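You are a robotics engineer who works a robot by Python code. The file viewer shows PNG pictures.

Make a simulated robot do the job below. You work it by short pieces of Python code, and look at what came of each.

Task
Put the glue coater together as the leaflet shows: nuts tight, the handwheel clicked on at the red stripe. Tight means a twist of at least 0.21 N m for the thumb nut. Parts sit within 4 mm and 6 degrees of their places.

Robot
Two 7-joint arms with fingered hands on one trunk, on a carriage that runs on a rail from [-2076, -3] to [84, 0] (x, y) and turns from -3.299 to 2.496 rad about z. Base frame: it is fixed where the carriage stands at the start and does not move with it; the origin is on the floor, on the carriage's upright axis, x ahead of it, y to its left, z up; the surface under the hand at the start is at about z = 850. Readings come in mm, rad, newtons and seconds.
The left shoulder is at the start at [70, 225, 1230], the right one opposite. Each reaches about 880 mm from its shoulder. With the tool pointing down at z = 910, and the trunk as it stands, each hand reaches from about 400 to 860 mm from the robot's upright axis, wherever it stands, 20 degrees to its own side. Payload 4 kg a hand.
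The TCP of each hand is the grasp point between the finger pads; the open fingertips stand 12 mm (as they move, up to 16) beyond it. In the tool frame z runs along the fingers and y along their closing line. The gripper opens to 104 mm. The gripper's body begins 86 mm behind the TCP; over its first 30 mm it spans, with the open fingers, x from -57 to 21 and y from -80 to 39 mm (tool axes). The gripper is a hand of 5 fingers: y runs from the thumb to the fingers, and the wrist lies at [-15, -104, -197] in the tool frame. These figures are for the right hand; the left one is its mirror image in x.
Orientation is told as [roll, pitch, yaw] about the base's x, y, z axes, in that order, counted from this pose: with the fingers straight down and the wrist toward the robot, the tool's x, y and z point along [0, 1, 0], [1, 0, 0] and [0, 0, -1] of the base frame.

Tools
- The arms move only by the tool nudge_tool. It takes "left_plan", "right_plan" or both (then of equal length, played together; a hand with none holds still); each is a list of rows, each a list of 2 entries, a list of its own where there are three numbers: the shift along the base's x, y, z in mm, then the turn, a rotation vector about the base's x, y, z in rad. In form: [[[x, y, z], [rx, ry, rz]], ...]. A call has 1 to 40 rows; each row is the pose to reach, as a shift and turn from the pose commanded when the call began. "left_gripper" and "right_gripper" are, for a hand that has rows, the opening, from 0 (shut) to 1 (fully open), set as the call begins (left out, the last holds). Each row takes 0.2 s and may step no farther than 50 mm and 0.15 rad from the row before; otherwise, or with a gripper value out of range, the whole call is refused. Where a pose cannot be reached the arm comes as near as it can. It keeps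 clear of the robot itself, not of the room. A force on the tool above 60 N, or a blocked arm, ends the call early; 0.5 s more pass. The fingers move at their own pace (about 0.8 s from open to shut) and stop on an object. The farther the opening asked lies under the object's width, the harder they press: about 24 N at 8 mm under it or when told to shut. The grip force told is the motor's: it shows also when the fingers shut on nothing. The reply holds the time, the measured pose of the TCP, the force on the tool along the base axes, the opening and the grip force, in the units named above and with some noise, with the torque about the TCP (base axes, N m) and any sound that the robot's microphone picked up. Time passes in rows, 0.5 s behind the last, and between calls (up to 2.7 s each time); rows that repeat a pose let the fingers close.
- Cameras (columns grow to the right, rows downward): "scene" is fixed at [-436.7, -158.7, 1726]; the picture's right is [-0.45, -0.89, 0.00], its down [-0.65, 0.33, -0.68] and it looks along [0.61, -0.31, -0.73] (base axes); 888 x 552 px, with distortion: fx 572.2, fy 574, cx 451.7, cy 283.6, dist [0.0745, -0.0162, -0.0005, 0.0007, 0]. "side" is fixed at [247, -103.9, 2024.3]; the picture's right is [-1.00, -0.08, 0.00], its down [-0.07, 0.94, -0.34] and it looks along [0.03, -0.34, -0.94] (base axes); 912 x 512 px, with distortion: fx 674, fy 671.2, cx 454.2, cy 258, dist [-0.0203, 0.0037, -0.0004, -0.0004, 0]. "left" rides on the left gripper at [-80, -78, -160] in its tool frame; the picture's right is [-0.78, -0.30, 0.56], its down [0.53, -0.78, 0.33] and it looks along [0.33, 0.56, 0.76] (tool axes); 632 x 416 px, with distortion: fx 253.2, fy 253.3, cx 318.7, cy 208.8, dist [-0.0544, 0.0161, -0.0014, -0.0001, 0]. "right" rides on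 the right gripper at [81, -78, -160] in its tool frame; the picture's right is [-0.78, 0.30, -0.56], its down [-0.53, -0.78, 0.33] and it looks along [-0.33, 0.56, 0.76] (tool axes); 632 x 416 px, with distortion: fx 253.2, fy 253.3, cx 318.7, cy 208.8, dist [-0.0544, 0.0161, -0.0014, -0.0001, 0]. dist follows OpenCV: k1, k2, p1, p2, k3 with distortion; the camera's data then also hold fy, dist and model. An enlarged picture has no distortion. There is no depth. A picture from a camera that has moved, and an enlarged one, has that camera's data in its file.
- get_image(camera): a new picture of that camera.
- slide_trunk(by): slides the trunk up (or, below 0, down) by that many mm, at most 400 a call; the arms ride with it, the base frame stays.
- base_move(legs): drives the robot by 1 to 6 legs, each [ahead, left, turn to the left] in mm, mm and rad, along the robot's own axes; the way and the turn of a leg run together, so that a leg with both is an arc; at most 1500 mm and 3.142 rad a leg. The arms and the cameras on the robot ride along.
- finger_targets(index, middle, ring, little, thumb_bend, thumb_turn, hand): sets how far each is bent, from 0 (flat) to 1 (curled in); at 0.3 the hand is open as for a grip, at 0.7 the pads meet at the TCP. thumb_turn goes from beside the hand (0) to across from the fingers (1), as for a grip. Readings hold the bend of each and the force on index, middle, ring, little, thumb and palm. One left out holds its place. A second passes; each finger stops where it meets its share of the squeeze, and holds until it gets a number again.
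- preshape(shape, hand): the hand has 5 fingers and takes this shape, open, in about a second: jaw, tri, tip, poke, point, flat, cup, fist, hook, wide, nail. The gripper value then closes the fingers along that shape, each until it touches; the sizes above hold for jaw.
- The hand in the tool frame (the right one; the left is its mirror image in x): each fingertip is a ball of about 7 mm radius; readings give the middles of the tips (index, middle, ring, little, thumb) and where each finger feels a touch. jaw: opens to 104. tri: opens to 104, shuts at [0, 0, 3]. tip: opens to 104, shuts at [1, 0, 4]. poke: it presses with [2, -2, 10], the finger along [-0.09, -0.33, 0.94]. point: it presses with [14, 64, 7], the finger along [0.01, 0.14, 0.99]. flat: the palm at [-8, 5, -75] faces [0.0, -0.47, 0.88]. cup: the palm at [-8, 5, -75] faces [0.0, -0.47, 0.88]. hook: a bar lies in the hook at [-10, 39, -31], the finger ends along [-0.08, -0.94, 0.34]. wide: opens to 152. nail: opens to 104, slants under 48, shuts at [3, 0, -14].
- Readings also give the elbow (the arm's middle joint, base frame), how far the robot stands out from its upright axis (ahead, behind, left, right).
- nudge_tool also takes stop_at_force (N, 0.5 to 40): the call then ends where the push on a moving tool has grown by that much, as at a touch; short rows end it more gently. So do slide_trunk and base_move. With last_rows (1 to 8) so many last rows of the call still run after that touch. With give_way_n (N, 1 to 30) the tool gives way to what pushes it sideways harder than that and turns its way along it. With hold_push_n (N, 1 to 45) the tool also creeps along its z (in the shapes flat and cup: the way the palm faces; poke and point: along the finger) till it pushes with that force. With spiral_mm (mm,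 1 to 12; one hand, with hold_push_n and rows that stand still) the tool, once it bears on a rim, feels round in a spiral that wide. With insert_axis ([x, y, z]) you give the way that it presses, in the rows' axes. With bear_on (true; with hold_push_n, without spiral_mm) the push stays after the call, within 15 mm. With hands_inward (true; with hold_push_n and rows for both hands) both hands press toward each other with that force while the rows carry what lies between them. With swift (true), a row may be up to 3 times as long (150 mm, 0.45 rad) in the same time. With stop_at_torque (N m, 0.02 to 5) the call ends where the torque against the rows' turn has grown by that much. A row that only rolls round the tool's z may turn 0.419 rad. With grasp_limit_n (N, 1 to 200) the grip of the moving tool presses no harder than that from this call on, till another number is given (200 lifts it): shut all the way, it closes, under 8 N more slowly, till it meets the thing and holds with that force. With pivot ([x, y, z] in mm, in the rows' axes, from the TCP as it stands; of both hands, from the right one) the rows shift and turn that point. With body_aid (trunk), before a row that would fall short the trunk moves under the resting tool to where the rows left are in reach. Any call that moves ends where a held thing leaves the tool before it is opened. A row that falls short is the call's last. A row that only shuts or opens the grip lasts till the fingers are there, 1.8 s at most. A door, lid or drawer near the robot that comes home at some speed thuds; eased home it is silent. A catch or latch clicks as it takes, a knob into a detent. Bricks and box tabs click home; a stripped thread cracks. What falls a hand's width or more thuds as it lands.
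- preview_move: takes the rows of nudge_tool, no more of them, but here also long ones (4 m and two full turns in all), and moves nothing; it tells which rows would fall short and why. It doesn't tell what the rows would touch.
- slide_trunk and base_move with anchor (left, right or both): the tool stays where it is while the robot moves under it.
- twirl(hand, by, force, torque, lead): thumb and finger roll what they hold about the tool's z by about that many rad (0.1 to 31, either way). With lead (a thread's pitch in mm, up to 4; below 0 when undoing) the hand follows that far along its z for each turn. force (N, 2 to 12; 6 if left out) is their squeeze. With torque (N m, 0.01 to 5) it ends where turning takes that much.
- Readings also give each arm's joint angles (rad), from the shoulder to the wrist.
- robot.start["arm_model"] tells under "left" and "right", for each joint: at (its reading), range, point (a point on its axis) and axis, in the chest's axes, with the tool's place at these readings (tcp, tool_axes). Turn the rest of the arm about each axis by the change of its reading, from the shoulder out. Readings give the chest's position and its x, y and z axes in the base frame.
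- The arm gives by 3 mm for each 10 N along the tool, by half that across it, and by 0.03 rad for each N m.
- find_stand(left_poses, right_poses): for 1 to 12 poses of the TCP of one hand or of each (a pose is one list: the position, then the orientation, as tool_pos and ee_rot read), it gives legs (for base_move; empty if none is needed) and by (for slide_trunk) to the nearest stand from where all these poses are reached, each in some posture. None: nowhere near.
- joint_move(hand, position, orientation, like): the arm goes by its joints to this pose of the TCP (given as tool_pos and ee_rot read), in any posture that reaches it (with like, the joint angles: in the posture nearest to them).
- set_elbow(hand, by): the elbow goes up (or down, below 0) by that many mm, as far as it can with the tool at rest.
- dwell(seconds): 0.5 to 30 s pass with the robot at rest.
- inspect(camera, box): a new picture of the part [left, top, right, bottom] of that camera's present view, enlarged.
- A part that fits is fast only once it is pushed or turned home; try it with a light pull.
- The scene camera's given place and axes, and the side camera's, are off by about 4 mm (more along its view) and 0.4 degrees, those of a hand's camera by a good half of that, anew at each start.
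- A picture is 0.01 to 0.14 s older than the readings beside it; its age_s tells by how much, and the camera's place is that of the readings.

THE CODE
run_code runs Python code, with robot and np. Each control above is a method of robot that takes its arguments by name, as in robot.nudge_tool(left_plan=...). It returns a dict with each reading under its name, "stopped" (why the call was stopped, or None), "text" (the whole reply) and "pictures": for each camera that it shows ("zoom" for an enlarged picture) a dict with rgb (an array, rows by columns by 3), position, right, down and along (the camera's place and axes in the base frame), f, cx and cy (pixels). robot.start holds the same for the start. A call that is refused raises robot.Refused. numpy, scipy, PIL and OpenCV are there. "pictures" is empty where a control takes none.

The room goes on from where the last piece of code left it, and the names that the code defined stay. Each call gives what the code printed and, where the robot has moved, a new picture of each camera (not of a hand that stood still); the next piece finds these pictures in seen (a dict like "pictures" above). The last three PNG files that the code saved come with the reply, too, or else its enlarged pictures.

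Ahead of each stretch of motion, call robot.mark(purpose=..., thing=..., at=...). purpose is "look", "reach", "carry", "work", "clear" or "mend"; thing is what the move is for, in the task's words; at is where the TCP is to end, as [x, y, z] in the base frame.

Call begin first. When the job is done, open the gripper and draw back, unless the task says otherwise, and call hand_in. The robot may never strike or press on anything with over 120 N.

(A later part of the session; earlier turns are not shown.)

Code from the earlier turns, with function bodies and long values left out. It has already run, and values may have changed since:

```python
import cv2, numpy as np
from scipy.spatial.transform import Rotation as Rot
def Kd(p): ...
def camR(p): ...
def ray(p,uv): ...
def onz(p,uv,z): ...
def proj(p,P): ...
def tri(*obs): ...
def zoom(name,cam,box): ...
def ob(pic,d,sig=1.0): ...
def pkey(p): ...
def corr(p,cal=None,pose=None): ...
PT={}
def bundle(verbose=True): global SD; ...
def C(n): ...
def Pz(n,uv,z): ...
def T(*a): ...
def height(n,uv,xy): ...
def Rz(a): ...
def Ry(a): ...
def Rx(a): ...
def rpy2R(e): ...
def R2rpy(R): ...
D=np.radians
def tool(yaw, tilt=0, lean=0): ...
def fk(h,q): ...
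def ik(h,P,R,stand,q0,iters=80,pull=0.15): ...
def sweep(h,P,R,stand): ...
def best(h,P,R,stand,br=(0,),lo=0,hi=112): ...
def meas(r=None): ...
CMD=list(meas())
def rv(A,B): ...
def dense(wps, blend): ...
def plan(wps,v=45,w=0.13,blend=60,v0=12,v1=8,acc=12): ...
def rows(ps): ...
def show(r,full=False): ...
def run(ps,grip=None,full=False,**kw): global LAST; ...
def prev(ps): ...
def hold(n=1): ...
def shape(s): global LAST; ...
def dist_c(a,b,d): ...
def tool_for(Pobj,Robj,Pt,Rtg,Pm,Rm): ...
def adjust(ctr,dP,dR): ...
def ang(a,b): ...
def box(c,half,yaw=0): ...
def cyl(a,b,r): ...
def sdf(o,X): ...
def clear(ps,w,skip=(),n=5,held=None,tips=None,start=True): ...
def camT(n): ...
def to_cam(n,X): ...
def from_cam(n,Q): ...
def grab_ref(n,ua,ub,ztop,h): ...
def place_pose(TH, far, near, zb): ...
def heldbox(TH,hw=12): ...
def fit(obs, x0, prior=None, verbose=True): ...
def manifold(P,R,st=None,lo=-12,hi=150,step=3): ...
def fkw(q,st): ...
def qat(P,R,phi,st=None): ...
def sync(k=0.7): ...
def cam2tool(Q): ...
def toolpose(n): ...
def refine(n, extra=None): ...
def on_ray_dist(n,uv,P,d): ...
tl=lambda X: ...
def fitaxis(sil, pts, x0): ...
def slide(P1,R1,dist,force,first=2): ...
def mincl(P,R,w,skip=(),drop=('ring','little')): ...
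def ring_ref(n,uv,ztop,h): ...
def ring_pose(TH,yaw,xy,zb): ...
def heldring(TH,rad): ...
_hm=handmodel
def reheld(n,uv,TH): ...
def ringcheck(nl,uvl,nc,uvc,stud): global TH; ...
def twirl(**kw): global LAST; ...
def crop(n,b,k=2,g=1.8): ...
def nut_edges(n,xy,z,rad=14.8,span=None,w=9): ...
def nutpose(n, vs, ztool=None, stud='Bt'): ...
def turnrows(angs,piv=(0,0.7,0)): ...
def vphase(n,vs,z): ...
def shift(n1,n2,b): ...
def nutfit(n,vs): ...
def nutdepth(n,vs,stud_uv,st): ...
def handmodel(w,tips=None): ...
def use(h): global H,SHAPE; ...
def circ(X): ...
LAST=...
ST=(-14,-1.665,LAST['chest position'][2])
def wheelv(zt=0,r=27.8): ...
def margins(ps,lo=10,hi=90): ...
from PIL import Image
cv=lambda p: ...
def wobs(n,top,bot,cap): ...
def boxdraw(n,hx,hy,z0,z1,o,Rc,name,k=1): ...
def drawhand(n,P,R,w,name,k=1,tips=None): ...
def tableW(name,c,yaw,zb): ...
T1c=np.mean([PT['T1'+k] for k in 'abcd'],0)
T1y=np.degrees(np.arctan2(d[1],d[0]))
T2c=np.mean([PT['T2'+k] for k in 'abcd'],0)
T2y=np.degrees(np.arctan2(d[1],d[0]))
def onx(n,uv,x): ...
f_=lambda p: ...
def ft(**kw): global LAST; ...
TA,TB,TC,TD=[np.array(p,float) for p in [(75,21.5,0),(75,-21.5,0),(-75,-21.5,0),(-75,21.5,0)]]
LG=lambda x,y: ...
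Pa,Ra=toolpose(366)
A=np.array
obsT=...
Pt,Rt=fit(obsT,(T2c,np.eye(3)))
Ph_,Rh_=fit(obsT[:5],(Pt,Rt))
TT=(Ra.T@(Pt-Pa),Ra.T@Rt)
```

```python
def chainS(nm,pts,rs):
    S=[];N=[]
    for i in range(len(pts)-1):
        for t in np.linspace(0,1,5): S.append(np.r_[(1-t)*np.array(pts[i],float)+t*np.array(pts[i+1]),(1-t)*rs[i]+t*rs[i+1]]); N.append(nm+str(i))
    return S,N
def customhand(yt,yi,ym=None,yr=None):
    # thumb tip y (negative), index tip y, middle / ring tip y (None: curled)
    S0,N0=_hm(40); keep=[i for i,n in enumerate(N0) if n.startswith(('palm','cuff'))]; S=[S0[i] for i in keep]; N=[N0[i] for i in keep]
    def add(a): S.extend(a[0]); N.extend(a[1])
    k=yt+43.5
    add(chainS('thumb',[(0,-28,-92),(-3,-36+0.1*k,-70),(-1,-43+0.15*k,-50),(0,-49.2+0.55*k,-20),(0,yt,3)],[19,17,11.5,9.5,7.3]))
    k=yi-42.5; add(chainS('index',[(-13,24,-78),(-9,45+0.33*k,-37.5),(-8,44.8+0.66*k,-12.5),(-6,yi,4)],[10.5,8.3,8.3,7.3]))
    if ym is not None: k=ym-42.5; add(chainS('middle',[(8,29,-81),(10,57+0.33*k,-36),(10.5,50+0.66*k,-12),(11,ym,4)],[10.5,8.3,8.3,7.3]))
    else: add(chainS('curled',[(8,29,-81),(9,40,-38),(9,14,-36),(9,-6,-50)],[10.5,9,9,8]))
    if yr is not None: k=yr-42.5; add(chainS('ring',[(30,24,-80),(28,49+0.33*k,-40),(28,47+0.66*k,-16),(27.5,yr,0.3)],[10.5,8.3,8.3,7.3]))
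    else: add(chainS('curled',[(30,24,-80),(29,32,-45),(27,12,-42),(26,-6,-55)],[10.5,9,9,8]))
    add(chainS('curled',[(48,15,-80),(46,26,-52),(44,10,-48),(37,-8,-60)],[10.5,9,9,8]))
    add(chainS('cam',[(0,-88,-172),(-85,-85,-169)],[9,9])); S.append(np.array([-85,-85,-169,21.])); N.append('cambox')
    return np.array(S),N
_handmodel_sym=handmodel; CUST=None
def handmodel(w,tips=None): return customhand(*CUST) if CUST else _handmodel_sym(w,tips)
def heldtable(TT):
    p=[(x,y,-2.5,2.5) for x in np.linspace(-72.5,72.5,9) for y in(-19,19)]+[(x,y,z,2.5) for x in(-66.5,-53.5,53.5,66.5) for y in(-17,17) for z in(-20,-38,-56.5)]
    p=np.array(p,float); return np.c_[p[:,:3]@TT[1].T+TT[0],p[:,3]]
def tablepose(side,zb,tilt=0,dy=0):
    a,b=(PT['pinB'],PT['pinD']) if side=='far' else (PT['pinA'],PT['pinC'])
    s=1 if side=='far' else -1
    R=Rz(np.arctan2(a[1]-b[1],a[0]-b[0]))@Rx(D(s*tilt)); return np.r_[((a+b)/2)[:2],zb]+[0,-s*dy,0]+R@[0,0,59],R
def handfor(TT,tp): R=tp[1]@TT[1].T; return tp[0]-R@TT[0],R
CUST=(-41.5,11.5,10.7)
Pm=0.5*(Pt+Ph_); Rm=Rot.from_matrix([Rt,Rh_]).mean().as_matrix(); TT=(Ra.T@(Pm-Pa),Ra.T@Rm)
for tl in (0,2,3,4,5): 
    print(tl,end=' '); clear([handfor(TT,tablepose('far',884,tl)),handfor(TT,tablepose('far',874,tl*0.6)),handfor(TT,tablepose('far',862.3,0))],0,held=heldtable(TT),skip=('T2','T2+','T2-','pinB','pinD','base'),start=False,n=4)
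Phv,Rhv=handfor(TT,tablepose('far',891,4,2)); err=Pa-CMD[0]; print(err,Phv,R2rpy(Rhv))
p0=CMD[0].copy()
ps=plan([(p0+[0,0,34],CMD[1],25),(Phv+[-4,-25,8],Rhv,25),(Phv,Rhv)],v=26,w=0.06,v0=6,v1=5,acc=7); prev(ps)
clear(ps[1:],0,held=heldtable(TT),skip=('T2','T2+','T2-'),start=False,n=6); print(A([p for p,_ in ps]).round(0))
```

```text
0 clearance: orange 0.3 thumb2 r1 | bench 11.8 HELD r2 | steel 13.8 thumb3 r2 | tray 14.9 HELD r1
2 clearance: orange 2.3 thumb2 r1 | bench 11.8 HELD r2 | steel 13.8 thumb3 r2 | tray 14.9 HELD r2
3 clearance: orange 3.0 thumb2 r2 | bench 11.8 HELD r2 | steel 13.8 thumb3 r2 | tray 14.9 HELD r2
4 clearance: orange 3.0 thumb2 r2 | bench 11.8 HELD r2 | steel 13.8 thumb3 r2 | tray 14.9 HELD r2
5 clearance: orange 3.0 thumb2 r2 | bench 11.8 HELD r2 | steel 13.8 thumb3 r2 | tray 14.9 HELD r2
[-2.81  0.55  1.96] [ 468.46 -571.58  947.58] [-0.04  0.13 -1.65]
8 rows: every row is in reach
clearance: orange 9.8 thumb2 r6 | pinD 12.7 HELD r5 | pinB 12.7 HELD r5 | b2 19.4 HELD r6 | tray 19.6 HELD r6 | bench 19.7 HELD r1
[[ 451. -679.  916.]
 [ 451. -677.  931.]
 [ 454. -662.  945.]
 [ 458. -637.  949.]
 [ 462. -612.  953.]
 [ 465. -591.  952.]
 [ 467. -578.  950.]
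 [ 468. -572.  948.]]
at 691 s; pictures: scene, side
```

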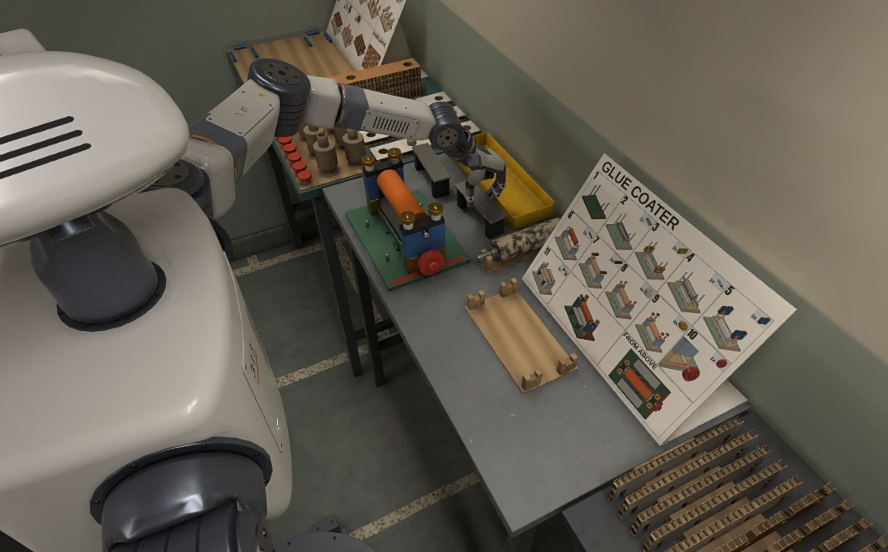

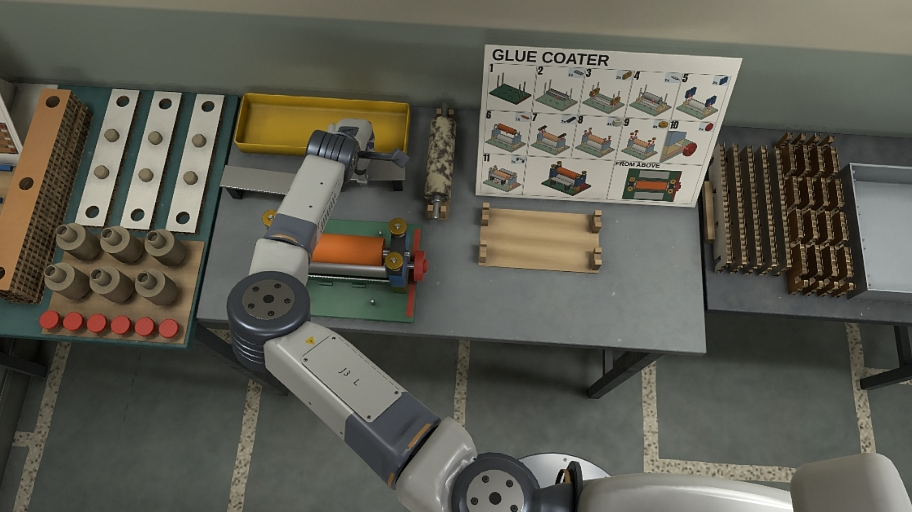

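```python
robot.mark(purpose='carry',thing='grey table',at=[float(a) for a in handfor(TT,tablepose('far',862.3))[0]])
run(ps,full=True)
zoom(369,'left',[290,180,632,416]); zoom(370,'scene',[385,145,475,235]); zoom(371,'side',[285,185,420,262])
```

```text
t 692.6 stop: None | P [ 466.1 -571.1  949.3] dP [-2.36  0.48  1.72] dR(mrad) [ 1.93 -1.88 -4.71] | F [0.6, -0.2, -2.3] T [-0.02, 0.01, 0.04] | w 38.9 gf 16.6 [8.8, 8.1, 0.1, 0.0, 16.9, 0.1]
   > left joints allow a turn about the tool's z of: [1.571, -2.967]
   tips [[-7.3, 11.5, 2.8], [11.2, 10.7, 2.5], [25.1, -7.2, -54.7], [36.6, -7.6, -62.3], [-3.2, -41.5, 2.8]] bend [0.68, 0.69, 0.95, 0.96, 0.49, 0.98] 
   q [1.379, 1.407, -1.71, 1.484, 1.545, -0.73, 0.113] elbow [525.5, -194.9, 1262.3] chest [-14.1, -0.2, 1279.2]
at 693 s; pictures: scene, left, side, 766_zoom.png, 767_zoom.png, 768_zoom.png
```

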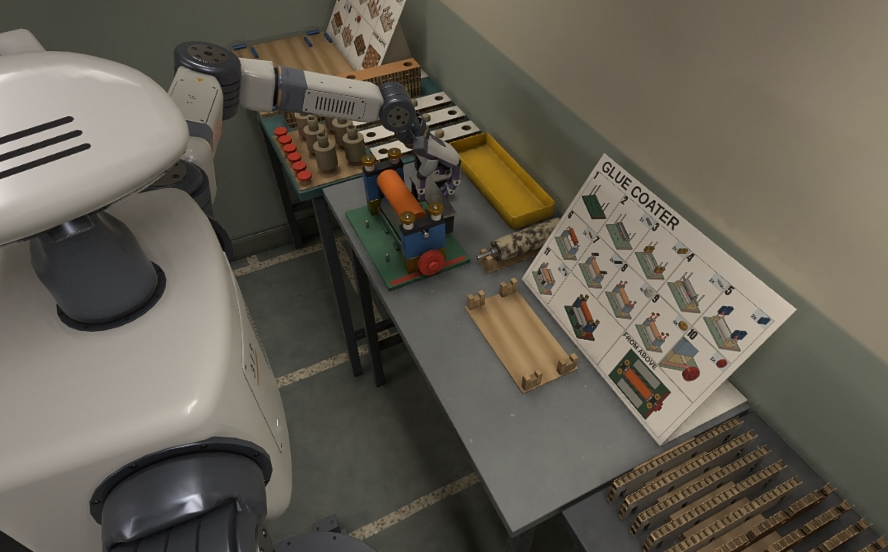

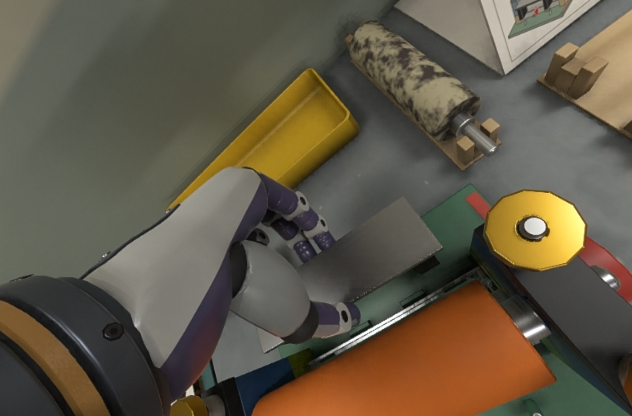

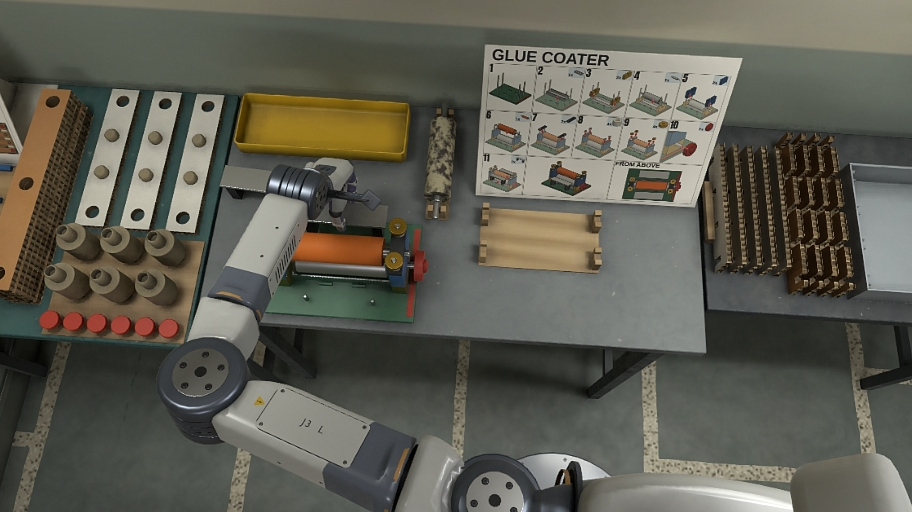

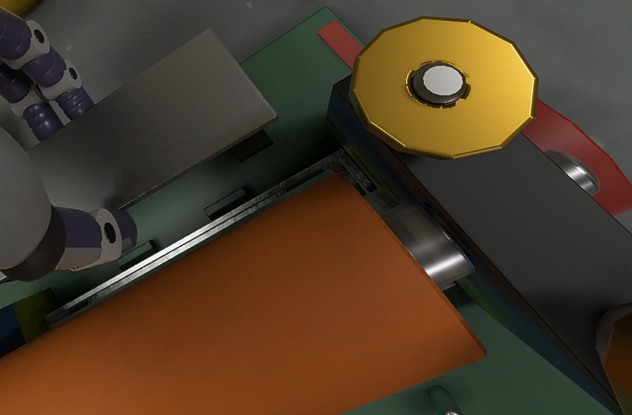

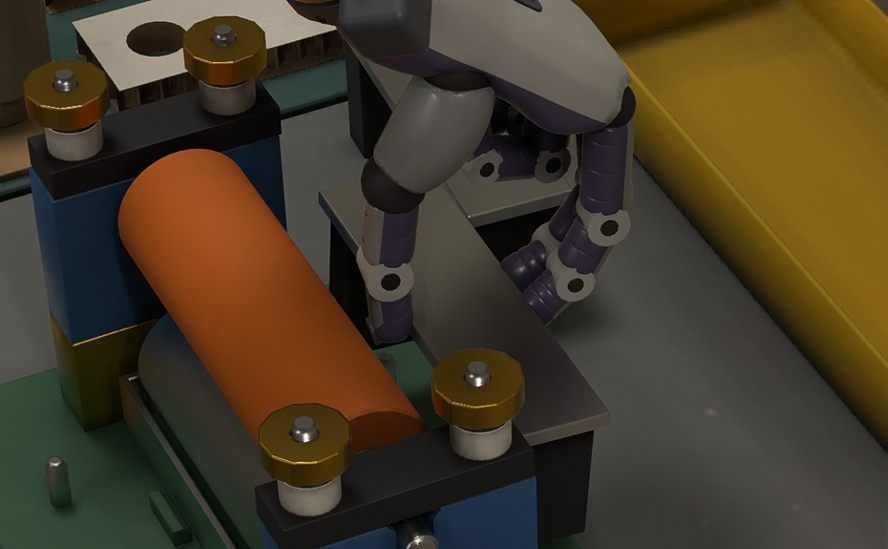

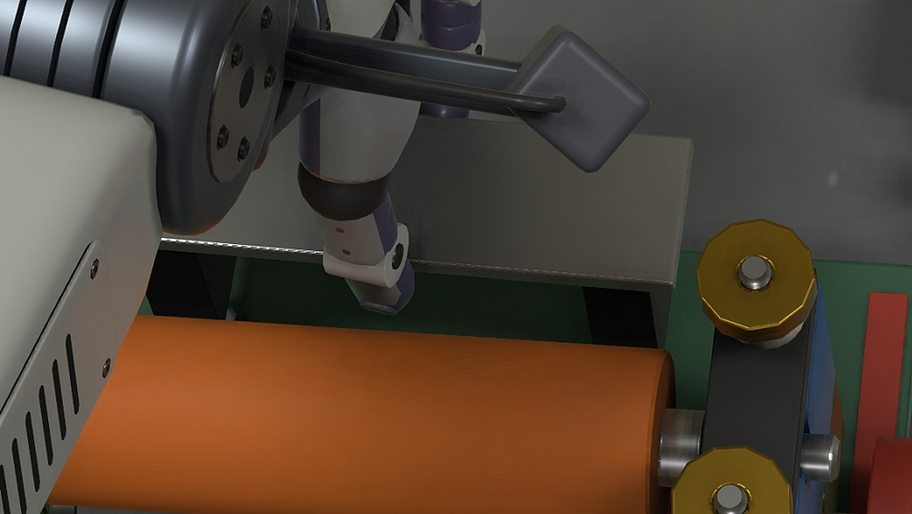

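```python
zoom(372,'left',[160,290,340,416]); zoom(373,'left',[385,175,565,290])
print(proj(C(372),[PT['Bt'],PT['cB']]),proj(C(373),[PT['Dt'],PT['cD']]),proj(C(369),[PT['pinC'],PT['Dt'],PT['cD']]))
Image.fromarray(crop(373,(0,0,632,415),2,g=2.2)).save('a.png'); Image.fromarray(crop(372,(0,0,632,415),2,g=2.2)).save('b.png'); Image.fromarray(np.hstack([crop(370,(300,160,460,420),2),crop(370,(480,289,640,549),2)])).save('c.png')
```

```text
[[ 76.91 462.19]
 [382.42  94.73]] [[523.29 182.12]
 [296.73  38.73]] [[454.65 417.73]
 [443.98  79.23]
 [328.89   6.39]]
at 693 s; pictures: a.png, b.png, c.png
```

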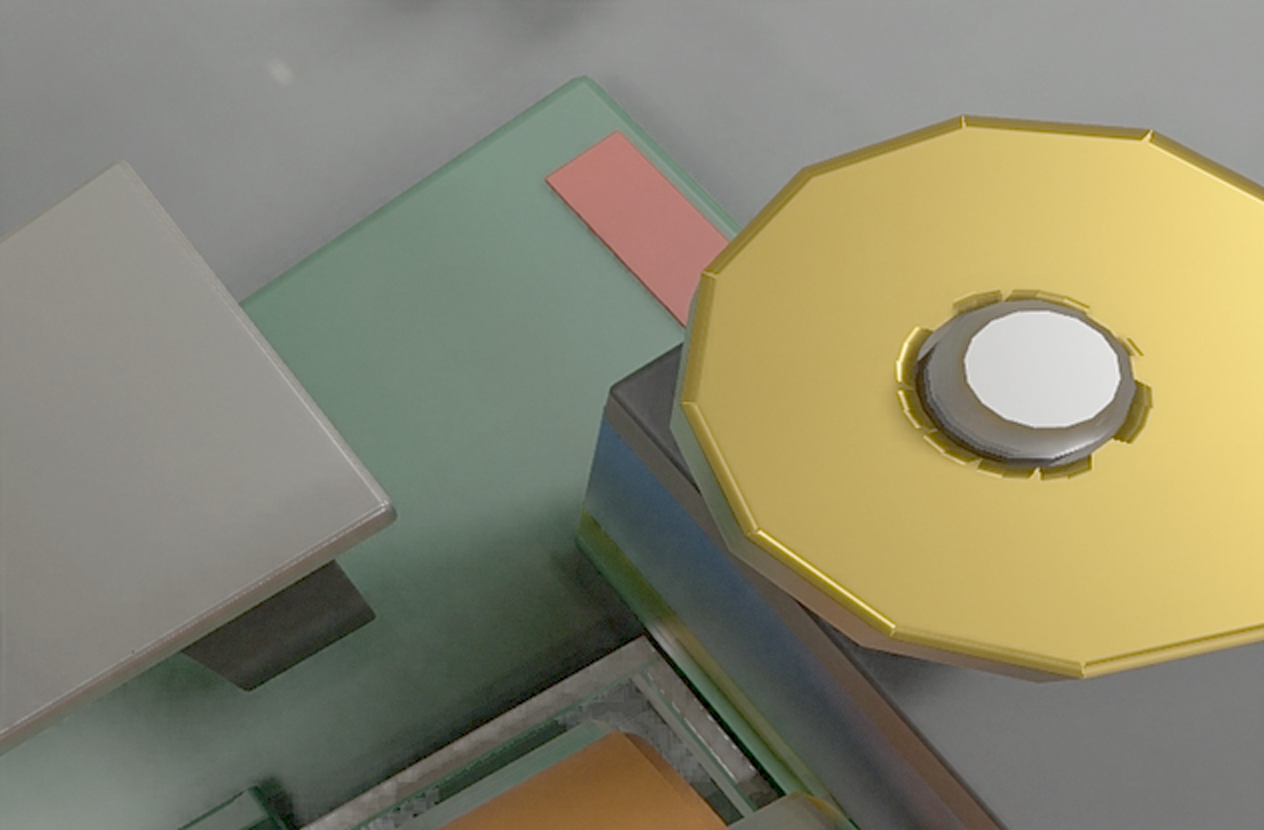

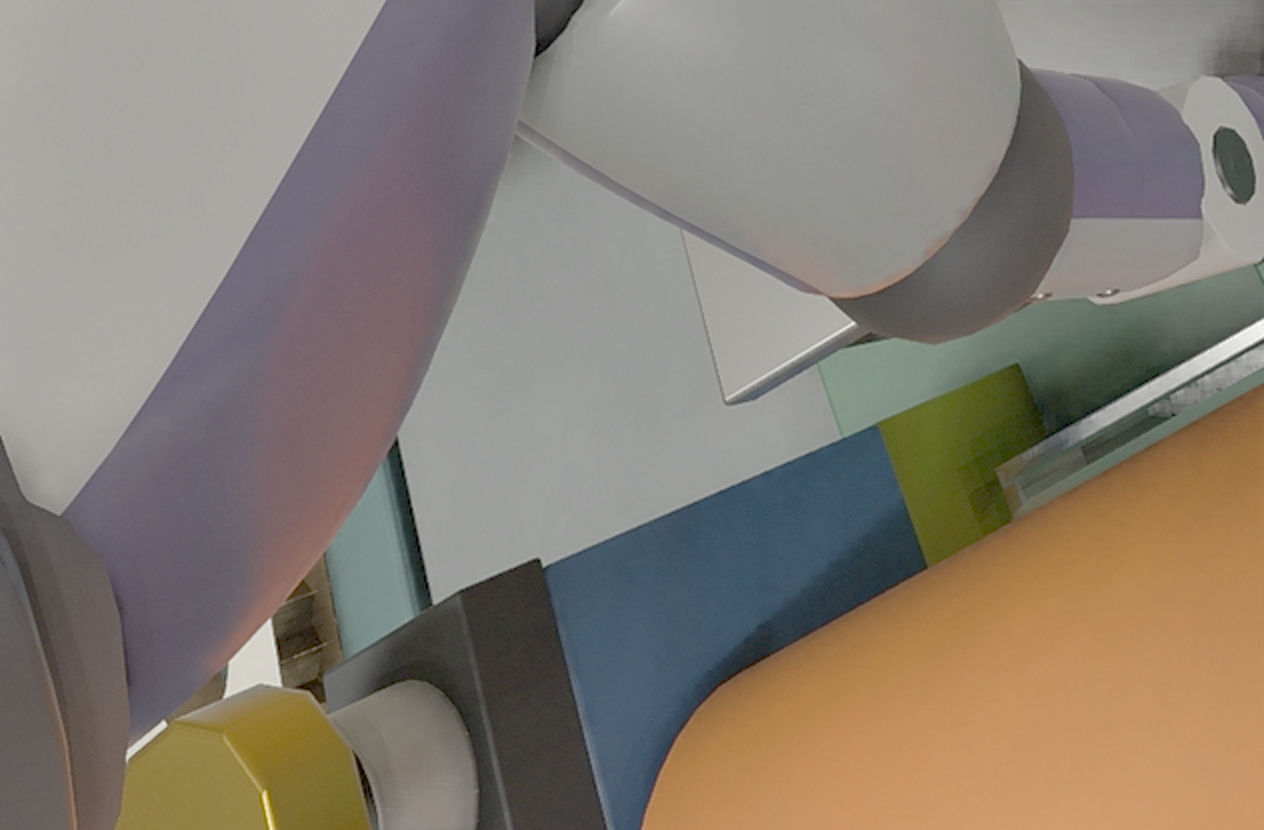

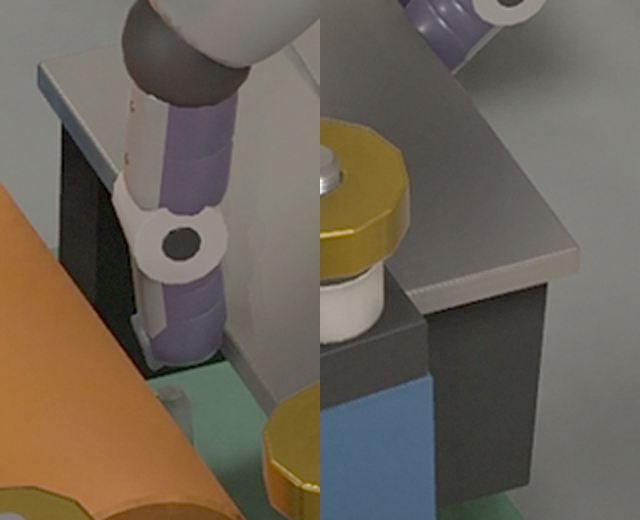

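```python
R2_=Rz(D(T2y))
print('leg model',[(R2_.T@(Pz(363,uv,850.3)-T2c)).round(1) for uv in [(277,151.5),(241,169)]],[(R2_.T@(Pz(n,uv,850.3)-T2c)).round(1) for n,uv in [(348,(604,477)),(348,(488,517)),(350,(811,441)),(350,(722,437))]])
PT['yB0']=A([562.1,-528.3,862.3]); PT['yB1']=A([562.1,-528.3,904.5])
print(proj(C(372),[PT['yB0'],PT['yB1']]))
ob(373,{'Dt':(521.5,184.5)}); ob(373,{'cD':(292,36.5)},2.5); ob(369,{'pinC':(452,415.5)},2); ob(372,{'yB0':(509,181),'yB1':(438,213)},3)
refine(373); Pa,Ra=toolpose(373); print('tool',Pa,'cmd',CMD[0])
oh=[(373,TC,A((62,79.5))),(373,TD,A((197.5,253))),(373,LG(-69,19.5),A((187.5,308.5))),(373,LG(-51,19.5),A((125,345))),(372,TA,A((362.5,201)))]
of=[(371,TC,A((693,139))),(371,TD,A((674,283))),(370,TA,A((319,192.5))),(370,TC,A((609.5,412))),(370,LG(-69,-19.5),A((585,531)))]
def rep(Pt,Rt,side='far'):
    a,b=(PT['pinB'],PT['pinD']) if side=='far' else (PT['pinA'],PT['pinC'])
    print('   holes-pins',(Pt+Rt@[60,0,-59]-a).round(1),(Pt+Rt@[-60,0,-59]-b).round(1))
P0_,R0_=Pa+Ra@TT[0],Ra@TT[1]; print('if unmoved',P0_,Rot.from_matrix(R0_).as_euler('xyz',degrees=True)); rep(P0_,R0_)
for o_ in (oh,of,oh+of): Pt,Rt=fit(o_,(P0_,R0_)); rep(Pt,Rt)
print('fixed-cam bias at Dt',proj(C(371),[PT['Dt']])[0]-(756,270),proj(C(370),[PT['Dt']])[0]-(477,370),'Bt',proj(C(370),[PT['Bt']])[0]-(224,31))
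```

```text
leg model [array([-68.5,  19.5, -58.8]), array([-50.2,  19.5, -58.8])] [array([-67.7, -21. , -58.8]), array([-67. ,  17.9, -58.8]), array([-68.1,  19.1, -58.8]), array([-50.4,  19.3, -58.8])]
[[511.89 177.42]
 [439.8  207.94]]
pose corr [ 0.23 -0.25  0.23 -0.15  1.32  0.42] res [0.4 1.6 1.6 1.  1.3]
tool [ 466.98 -570.61  949.32] cmd [ 468.46 -571.58  947.58]
if unmoved [ 467.66 -555.17  951.64] [ 4.15 -0.08 -0.45]
   holes-pins [-1.3 -1.2 10.7] [-1.3 -0.6 10.5]
fit [ 466.97 -554.98  951.56] rpy [ 4.16 -2.24 -0.61] res [0.3 0.2 1.4 1.6 0.1]
   holes-pins [ 0.2 -1.2 12.9] [ 0.3 -0.2  8.2]
fit [ 466.43 -554.05  952.52] rpy [ 3.46 -1.26 -0.5 ] res [0.8 0.5 0.4 0.5 1. ]
   holes-pins [-1.3 -0.9 12.8] [-1.3 -0.1 10.1]
fit [ 467.1  -554.76  951.92] rpy [ 3.8  -1.82 -0.64] res [0.2 0.5 2.3 1.1 0.9 1.1 1.3 2.3 0.9 1.4]
   holes-pins [-0.1 -1.4 12.8] [-0.  -0.3  9. ]
fixed-cam bias at Dt [-1.38 -2.63] [ 0.89 -1.22] Bt [-0.43 -0.69]
at 693 s; pictures: none, as the robot has not moved
```

```python
TT=(Ra.T@(Pt-Pa),Ra.T@Rt)
def cmdfor(tp,offP,offR):
    P,R=handfor(TT,tp); return P+offP,offR@R
offP=CMD[0]-Pa; offR=CMD[1]@Ra.T
zs=[890,887,884.5,882,879.5,877,874,871,868,865.5,863,861,859.5]
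ps=[cmdfor(tablepose('far',z,np.interp(z,[866,880],[0,3.2])),offP,offR) for z in zs]
print(ps[0][0]-CMD[0],rv(ps[0][1],CMD[1])*57.3)
clear(ps,0,skip=('T2','T2+','T2-'),n=3)
run(ps,stop_at_force=4,full=True)
zoom(374,'left',[385,175,565,290]); zoom(375,'scene',[385,145,475,235]); zoom(376,'left',[160,290,340,416])
```

```text
[ 2.02  1.42 -2.85] [-0.6   1.82  0.5 ]
clearance: orange 4.2 thumb2 r10 | steel 12.7 thumb3 r13 | orangeS 23.2 thumb2 r10
   (resync; short of aim by [ 0.09  0.23 -4.09] )
t 696.0 stop: stopped in row 13 (left hand): the force on the tool changed by as much as was asked; the commanded pose now lies on the row's line, as far along as the tool got | P [ 470.4 -567.2  919.3] dP [0. 0. 0.] dR(mrad) [-1.62 -4.28  1.  ] | F [0.2, 0.8, 0.5] T [0.02, 0.02, -0.03] | w 38.9 gf 16.5 [9.1, 7.9, 0.0, 0.0, 17.0, 0.0]
   > left joints allow a turn about the tool's z of: [0.0, 0.0]
   > stopped in row 13 (left hand): the force on the tool changed by as much as was asked; the commanded pose now lies on the row's line, as far along as the tool got
   tips [[-7.3, 11.5, 2.8], [10.7, 10.0, 1.6], [25.1, -7.2, -54.7], [36.6, -7.6, -62.3], [-3.2, -41.5, 2.8]] bend [0.68, 0.7, 0.95, 0.96, 0.49, 0.98] 
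   q [1.295, 1.419, -1.73, 1.48, 1.573, -0.553, 0.099] elbow [529.2, -188.0, 1256.0] chest [-14.2, 0.1, 1279.2]
at 696 s; pictures: scene, left, side, 773_zoom.png, 774_zoom.png, 775_zoom.png
```

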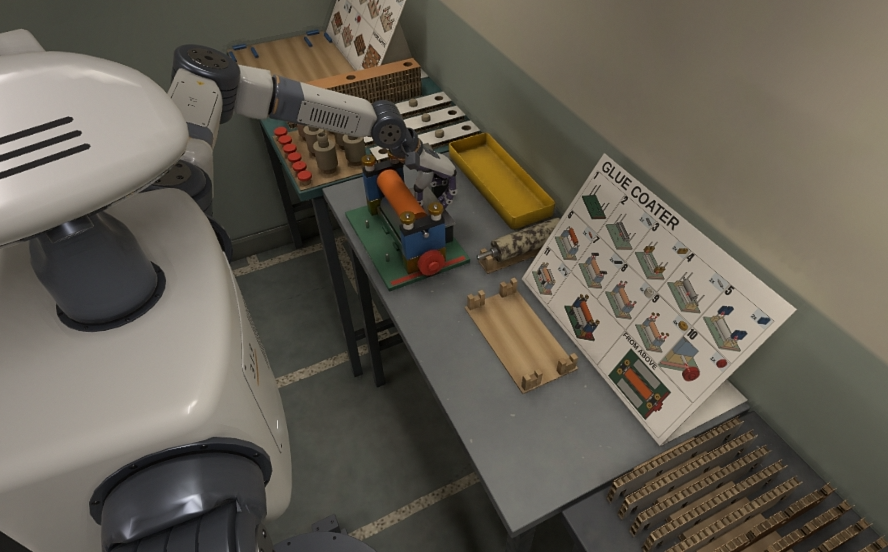

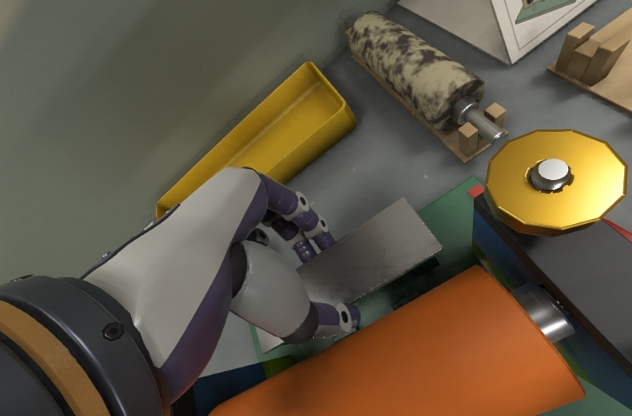

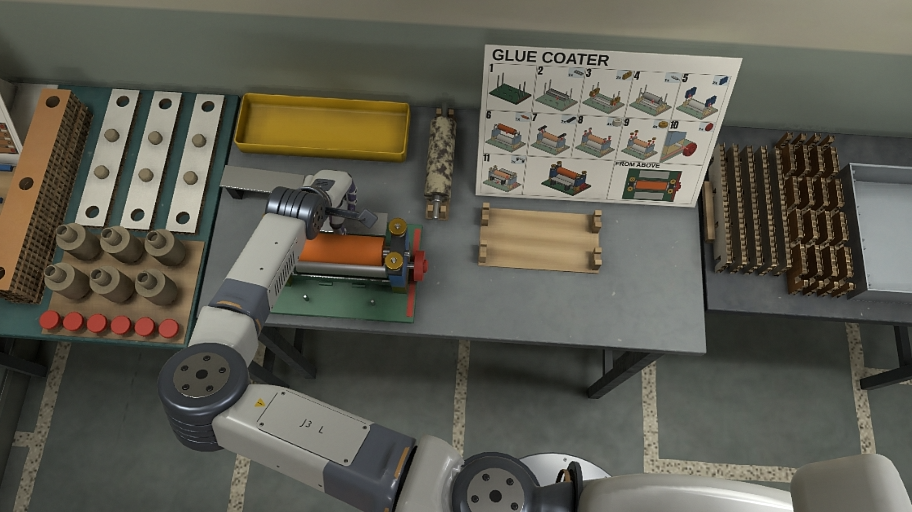

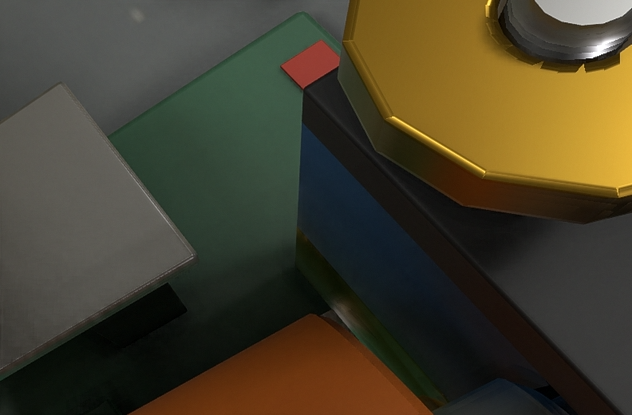

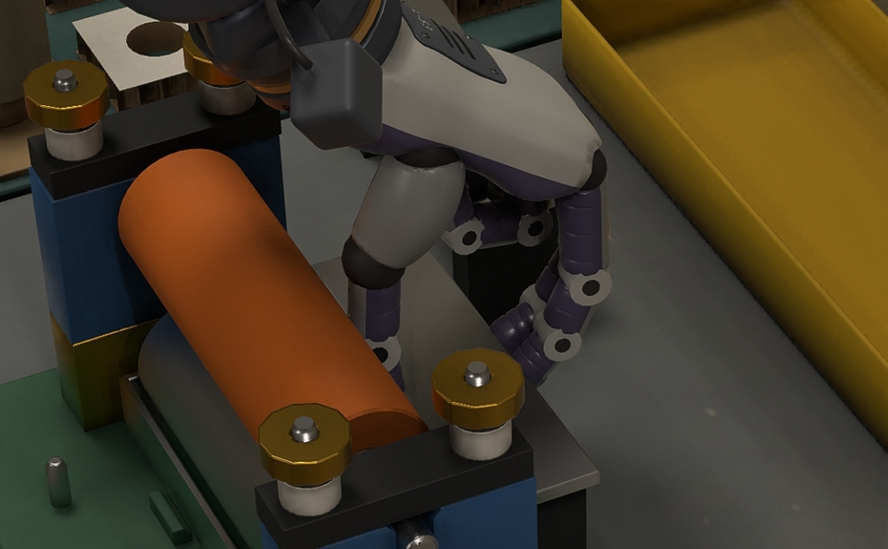

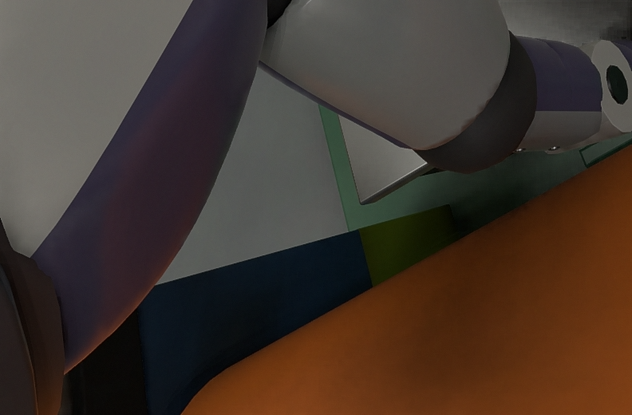

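```python
zoom(377,'left',[440,130,632,270]); print(proj(C(377),[PT['Dt'],PT['cD']]))
zoom(378,'side',[345,195,420,250])
print('scene corner',T((375,(597,470)),(374,(62,82))))
```

```text
[[379.72 112.37]
 [133.56 135.22]]
scene corner (array([ 395.06, -572.27,  921.61]), [0.1, 0.1])
at 696 s; pictures: 777_zoom.png, 778_zoom.png
```

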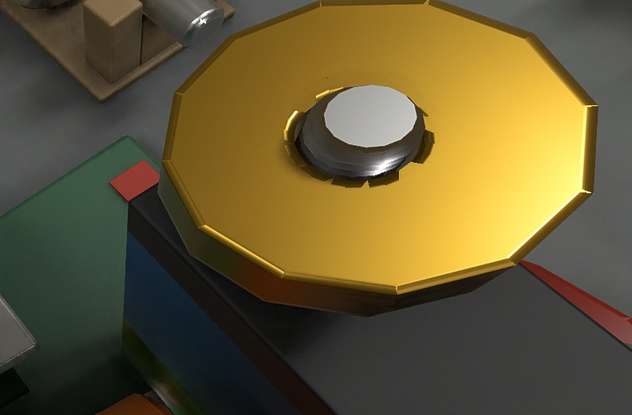

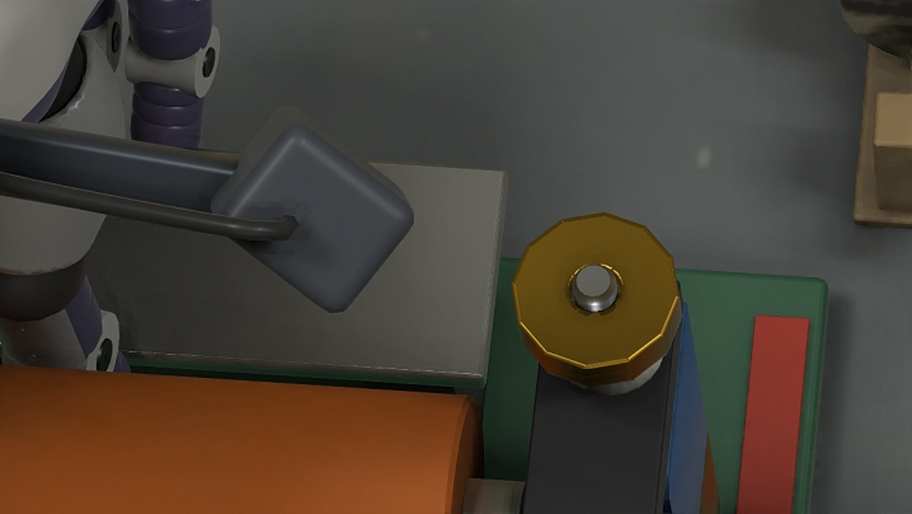

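```python
ob(377,{'Dt':(371,116)},3); ob(377,{'cD':(129,135)},2.5); refine(377); Pa,Ra=toolpose(377); print(Pa,CMD[0])
tableW('T2',(469.6,-550.5),0,862.3)
CMD[0]=Pa.copy(); p0=CMD[0].copy(); Rn=CMD[1].copy()
Rg=tool(-90+T1y+7.3,0,3.5); Pg=np.r_[T1c[:2],906.8]-Rg@A([-2.8,15,3.5]); print(Pg,best('left',Pg,Rg,ST))
tipc=p0+Rn@A([0,-45,3]); Pq,Rq=adjust(tipc,[0,0,11],Rx(D(4)))
CUST=(-45.5,49,33)
ps1=plan([(Pq,Rq,3),(Pq+[2,-12,16],Rq,10),(Pq+[10,-22,36],Rq)],v=12,v0=7,v1=14,acc=6,w=0.05)
clear(ps1,0,n=4); print(A([p for p,_ in ps1]).round(1))
for p,R in ps1[:5]: clear([(p,R)],0,n=3,start=False)
sv=[CMD[0].copy(),CMD[1].copy()]; CMD[0],CMD[1]=ps1[-1]
ps2=plan([((550,-622,972),None,50),(Pg+[-6,0,52],Rg,15),(Pg+[0,0,36],Rg)],v=36,v0=18); clear(ps2,0,n=5); CMD[0],CMD[1]=sv
prev(ps1+ps2+[(Pg,Rg)])
```

```text
pose corr [ 0.44 -0.21 -0.29 -0.06  0.49  0.07] res [0.3 0.9]
[ 469.15 -567.3   919.51] [ 470.4 -567.2  919.3]
[ 634.98 -611.06  909.38] (np.float64(0.7683422548010856), np.int64(4), np.float64(0.0))
clearance: T2 -0.1 thumb3 r1 | orange 2.7 thumb2 r2 | steel 11.7 thumb3 r1 | orangeS 21.7 thumb2 r2
[[ 469.2 -567.3  922.8]
 [ 469.3 -568.   928.1]
 [ 470.4 -574.4  936.9]
 [ 472.4 -580.2  945.9]
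 [ 475.8 -585.   955.1]
 [ 479.2 -589.2  963.4]]
clearance: T2 0.4 thumb3 r1 | orange 3.0 thumb2 r1 | steel 14.3 thumb3 r1
clearance: orange 2.8 thumb2 r1 | T2 4.5 thumb3 r1 | steel 19.5 thumb3 r1
clearance: orange 8.7 thumb2 r1 | T2 11.4 thumb3 r1 | orangeS 27.7 thumb2 r1
clearance: orange 15.7 thumb3 r1 | T2 20.4 thumb3 r1 | orangeS 34.7 thumb3 r1
clearance: orange 21.9 thumb3 r1 | T2 29.6 thumb3 r1 | orangeS 40.9 thumb3 r1
clearance: T1 26.8 middle2 r7 | orange 27.4 thumb3 r1 | n1 28.0 thumb2 r4 | p1 28.5 thumb2 r5 | b1 31.3 thumb3 r5
14 rows: every row is in reach
at 696 s; pictures: scene, side
```

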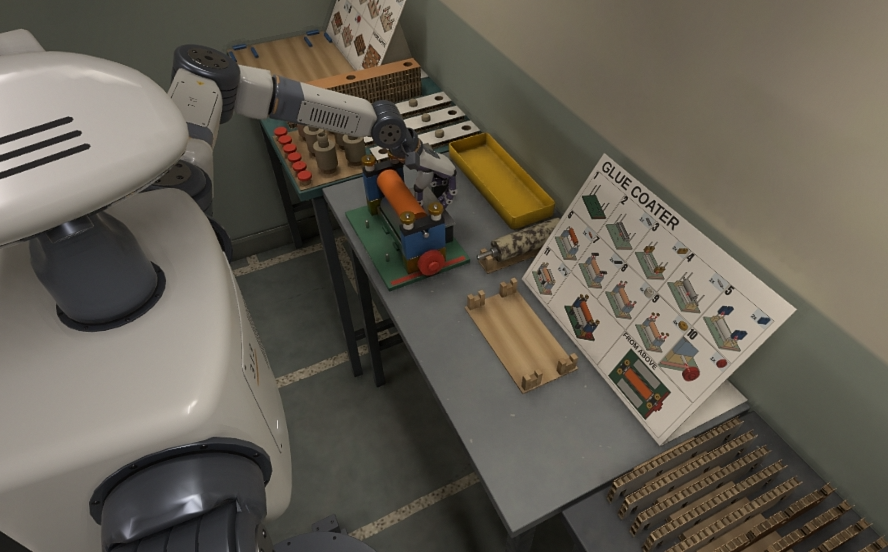

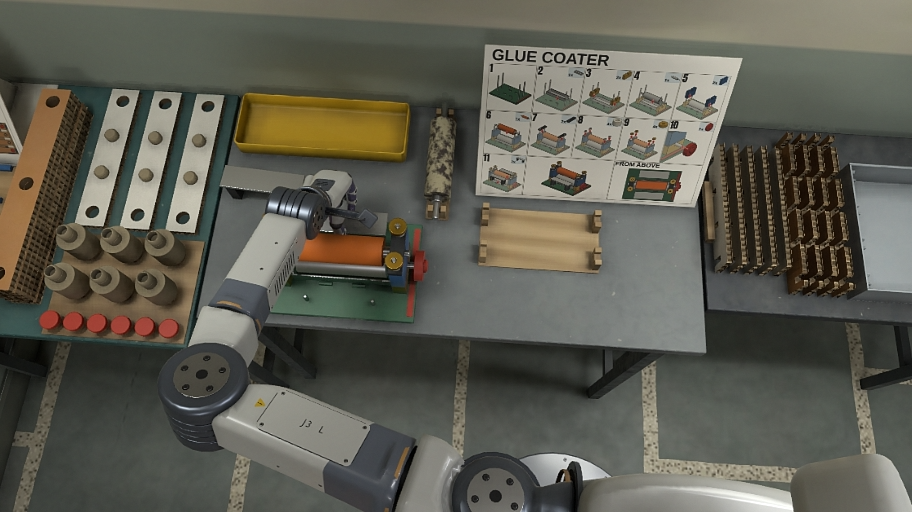

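```python
robot.mark(purpose='clear',thing='grey table',at=[float(a) for a in ps1[-1][0]])
ft(index=0.375,middle=0.52,thumb_bend=0.402)
r=run(ps1)
robot.mark(purpose='reach',thing='grey table',at=[float(a) for a in Pg])
if not r['stopped']:
    run(plan([((550,-622,972),None,50),(Pg+[-6,0,52],Rg,15),(Pg+[0,0,36],Rg)],v=36,v0=18))
    ft(middle=0.95,thumb_bend=0.61)
    zoom(379,'left',[290,180,632,416]); zoom(380,'scene',[395,95,475,215]); zoom(381,'left',[180,250,400,416])
    print(proj(C(379),[PT['T1c'],PT['T1d'],PT['Bt'],PT['cB']]),proj(C(381),[PT['T1a']]))
```

```text
t 697.2 stop: None | P [ 470.4 -567.3  919.2] dP [ 1.25  0.   -0.31] dR(mrad) [-1.62 -4.28  1.  ] | F [-0.4, 0.1, -0.8] T [0.01, -0.01, 0.01] | w 80.2 gf 0.1 [0.0, 0.0, 0.0, 0.1, 0.1, 0.0]
   > left_mean force: [0.13, -0.09, -0.03]
   > right_mean force: [-0.09, -0.2, 0.08]
   tips [[-6.5, 47.8, 4.3], [10.7, 29.9, 4.3], [25.1, -7.2, -54.7], [36.6, -7.6, -62.3], [1.7, -47.1, 3.0]] bend [0.39, 0.52, 0.95, 0.96, 0.4, 1.0] 
   q [1.295, 1.419, -1.73, 1.48, 1.571, -0.553, 0.099] elbow [529.2, -188.0, 1256.0] chest [-14.2, 0.0, 1279.2]
t 699.5 stop: None | P [ 480.3 -587.9  961.6] dP [ 1.15  1.3  -1.77] dR(mrad) [-4.26 -4.35 -3.81] | F [0.3, -0.7, -1.2] T [-0.01, 0.03, 0.01] | w 81.7 gf 0.0 [0.0, 0.0, 0.0, 0.1, 0.0, 0.0]
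   > left joints allow a turn about the tool's z of: [1.222, -2.618]
t 701.5 stop: None | P [ 634.9 -612.2  943.2] dP [-0.08 -1.14 -2.18] dR(mrad) [ 0.37 -4.98 -3.97] | F [-0.7, 0.2, -0.1] T [0.0, -0.01, -0.01] | w 81.7 gf 0.0 [0.0, 0.0, 0.0, 0.1, 0.0, 0.1]
   > left joints allow a turn about the tool's z of: [0.349, 0.0]
t 702.7 stop: None | P [ 634.8 -611.9  943. ] dP [-0.18 -0.84 -2.38] dR(mrad) [ 0.48 -6.97 -3.84] | F [0.0, -0.1, -0.6] T [0.02, 0.0, 0.0] | w 54.9 gf 0.0 [0.0, 0.1, 0.0, 0.0, 0.0, 0.0]
   > left_mean force: [0.13, -0.05, -0.17]
   > right_mean force: [-0.06, -0.04, -0.01]
   tips [[-6.3, 50.5, 3.9], [10.2, -7.7, -13.9], [25.1, -7.2, -54.7], [36.6, -7.6, -62.3], [-1.0, -19.1, 2.7]] bend [0.37, 0.79, 0.95, 0.96, 0.6, 1.0] 
   q [1.216, 1.312, -1.606, 0.883, 2.114, -0.572, -0.555] elbow [516.7, -218.4, 1238.9] chest [-13.9, 0.6, 1276.7]
[[227.13  22.65]
 [267.38 102.64]
 [289.26 448.29]
 [228.15 205.59]] [[296.29 122.4 ]]
at 703 s; pictures: scene, left, side, 785_zoom.png, 786_zoom.png, 787_zoom.png
```

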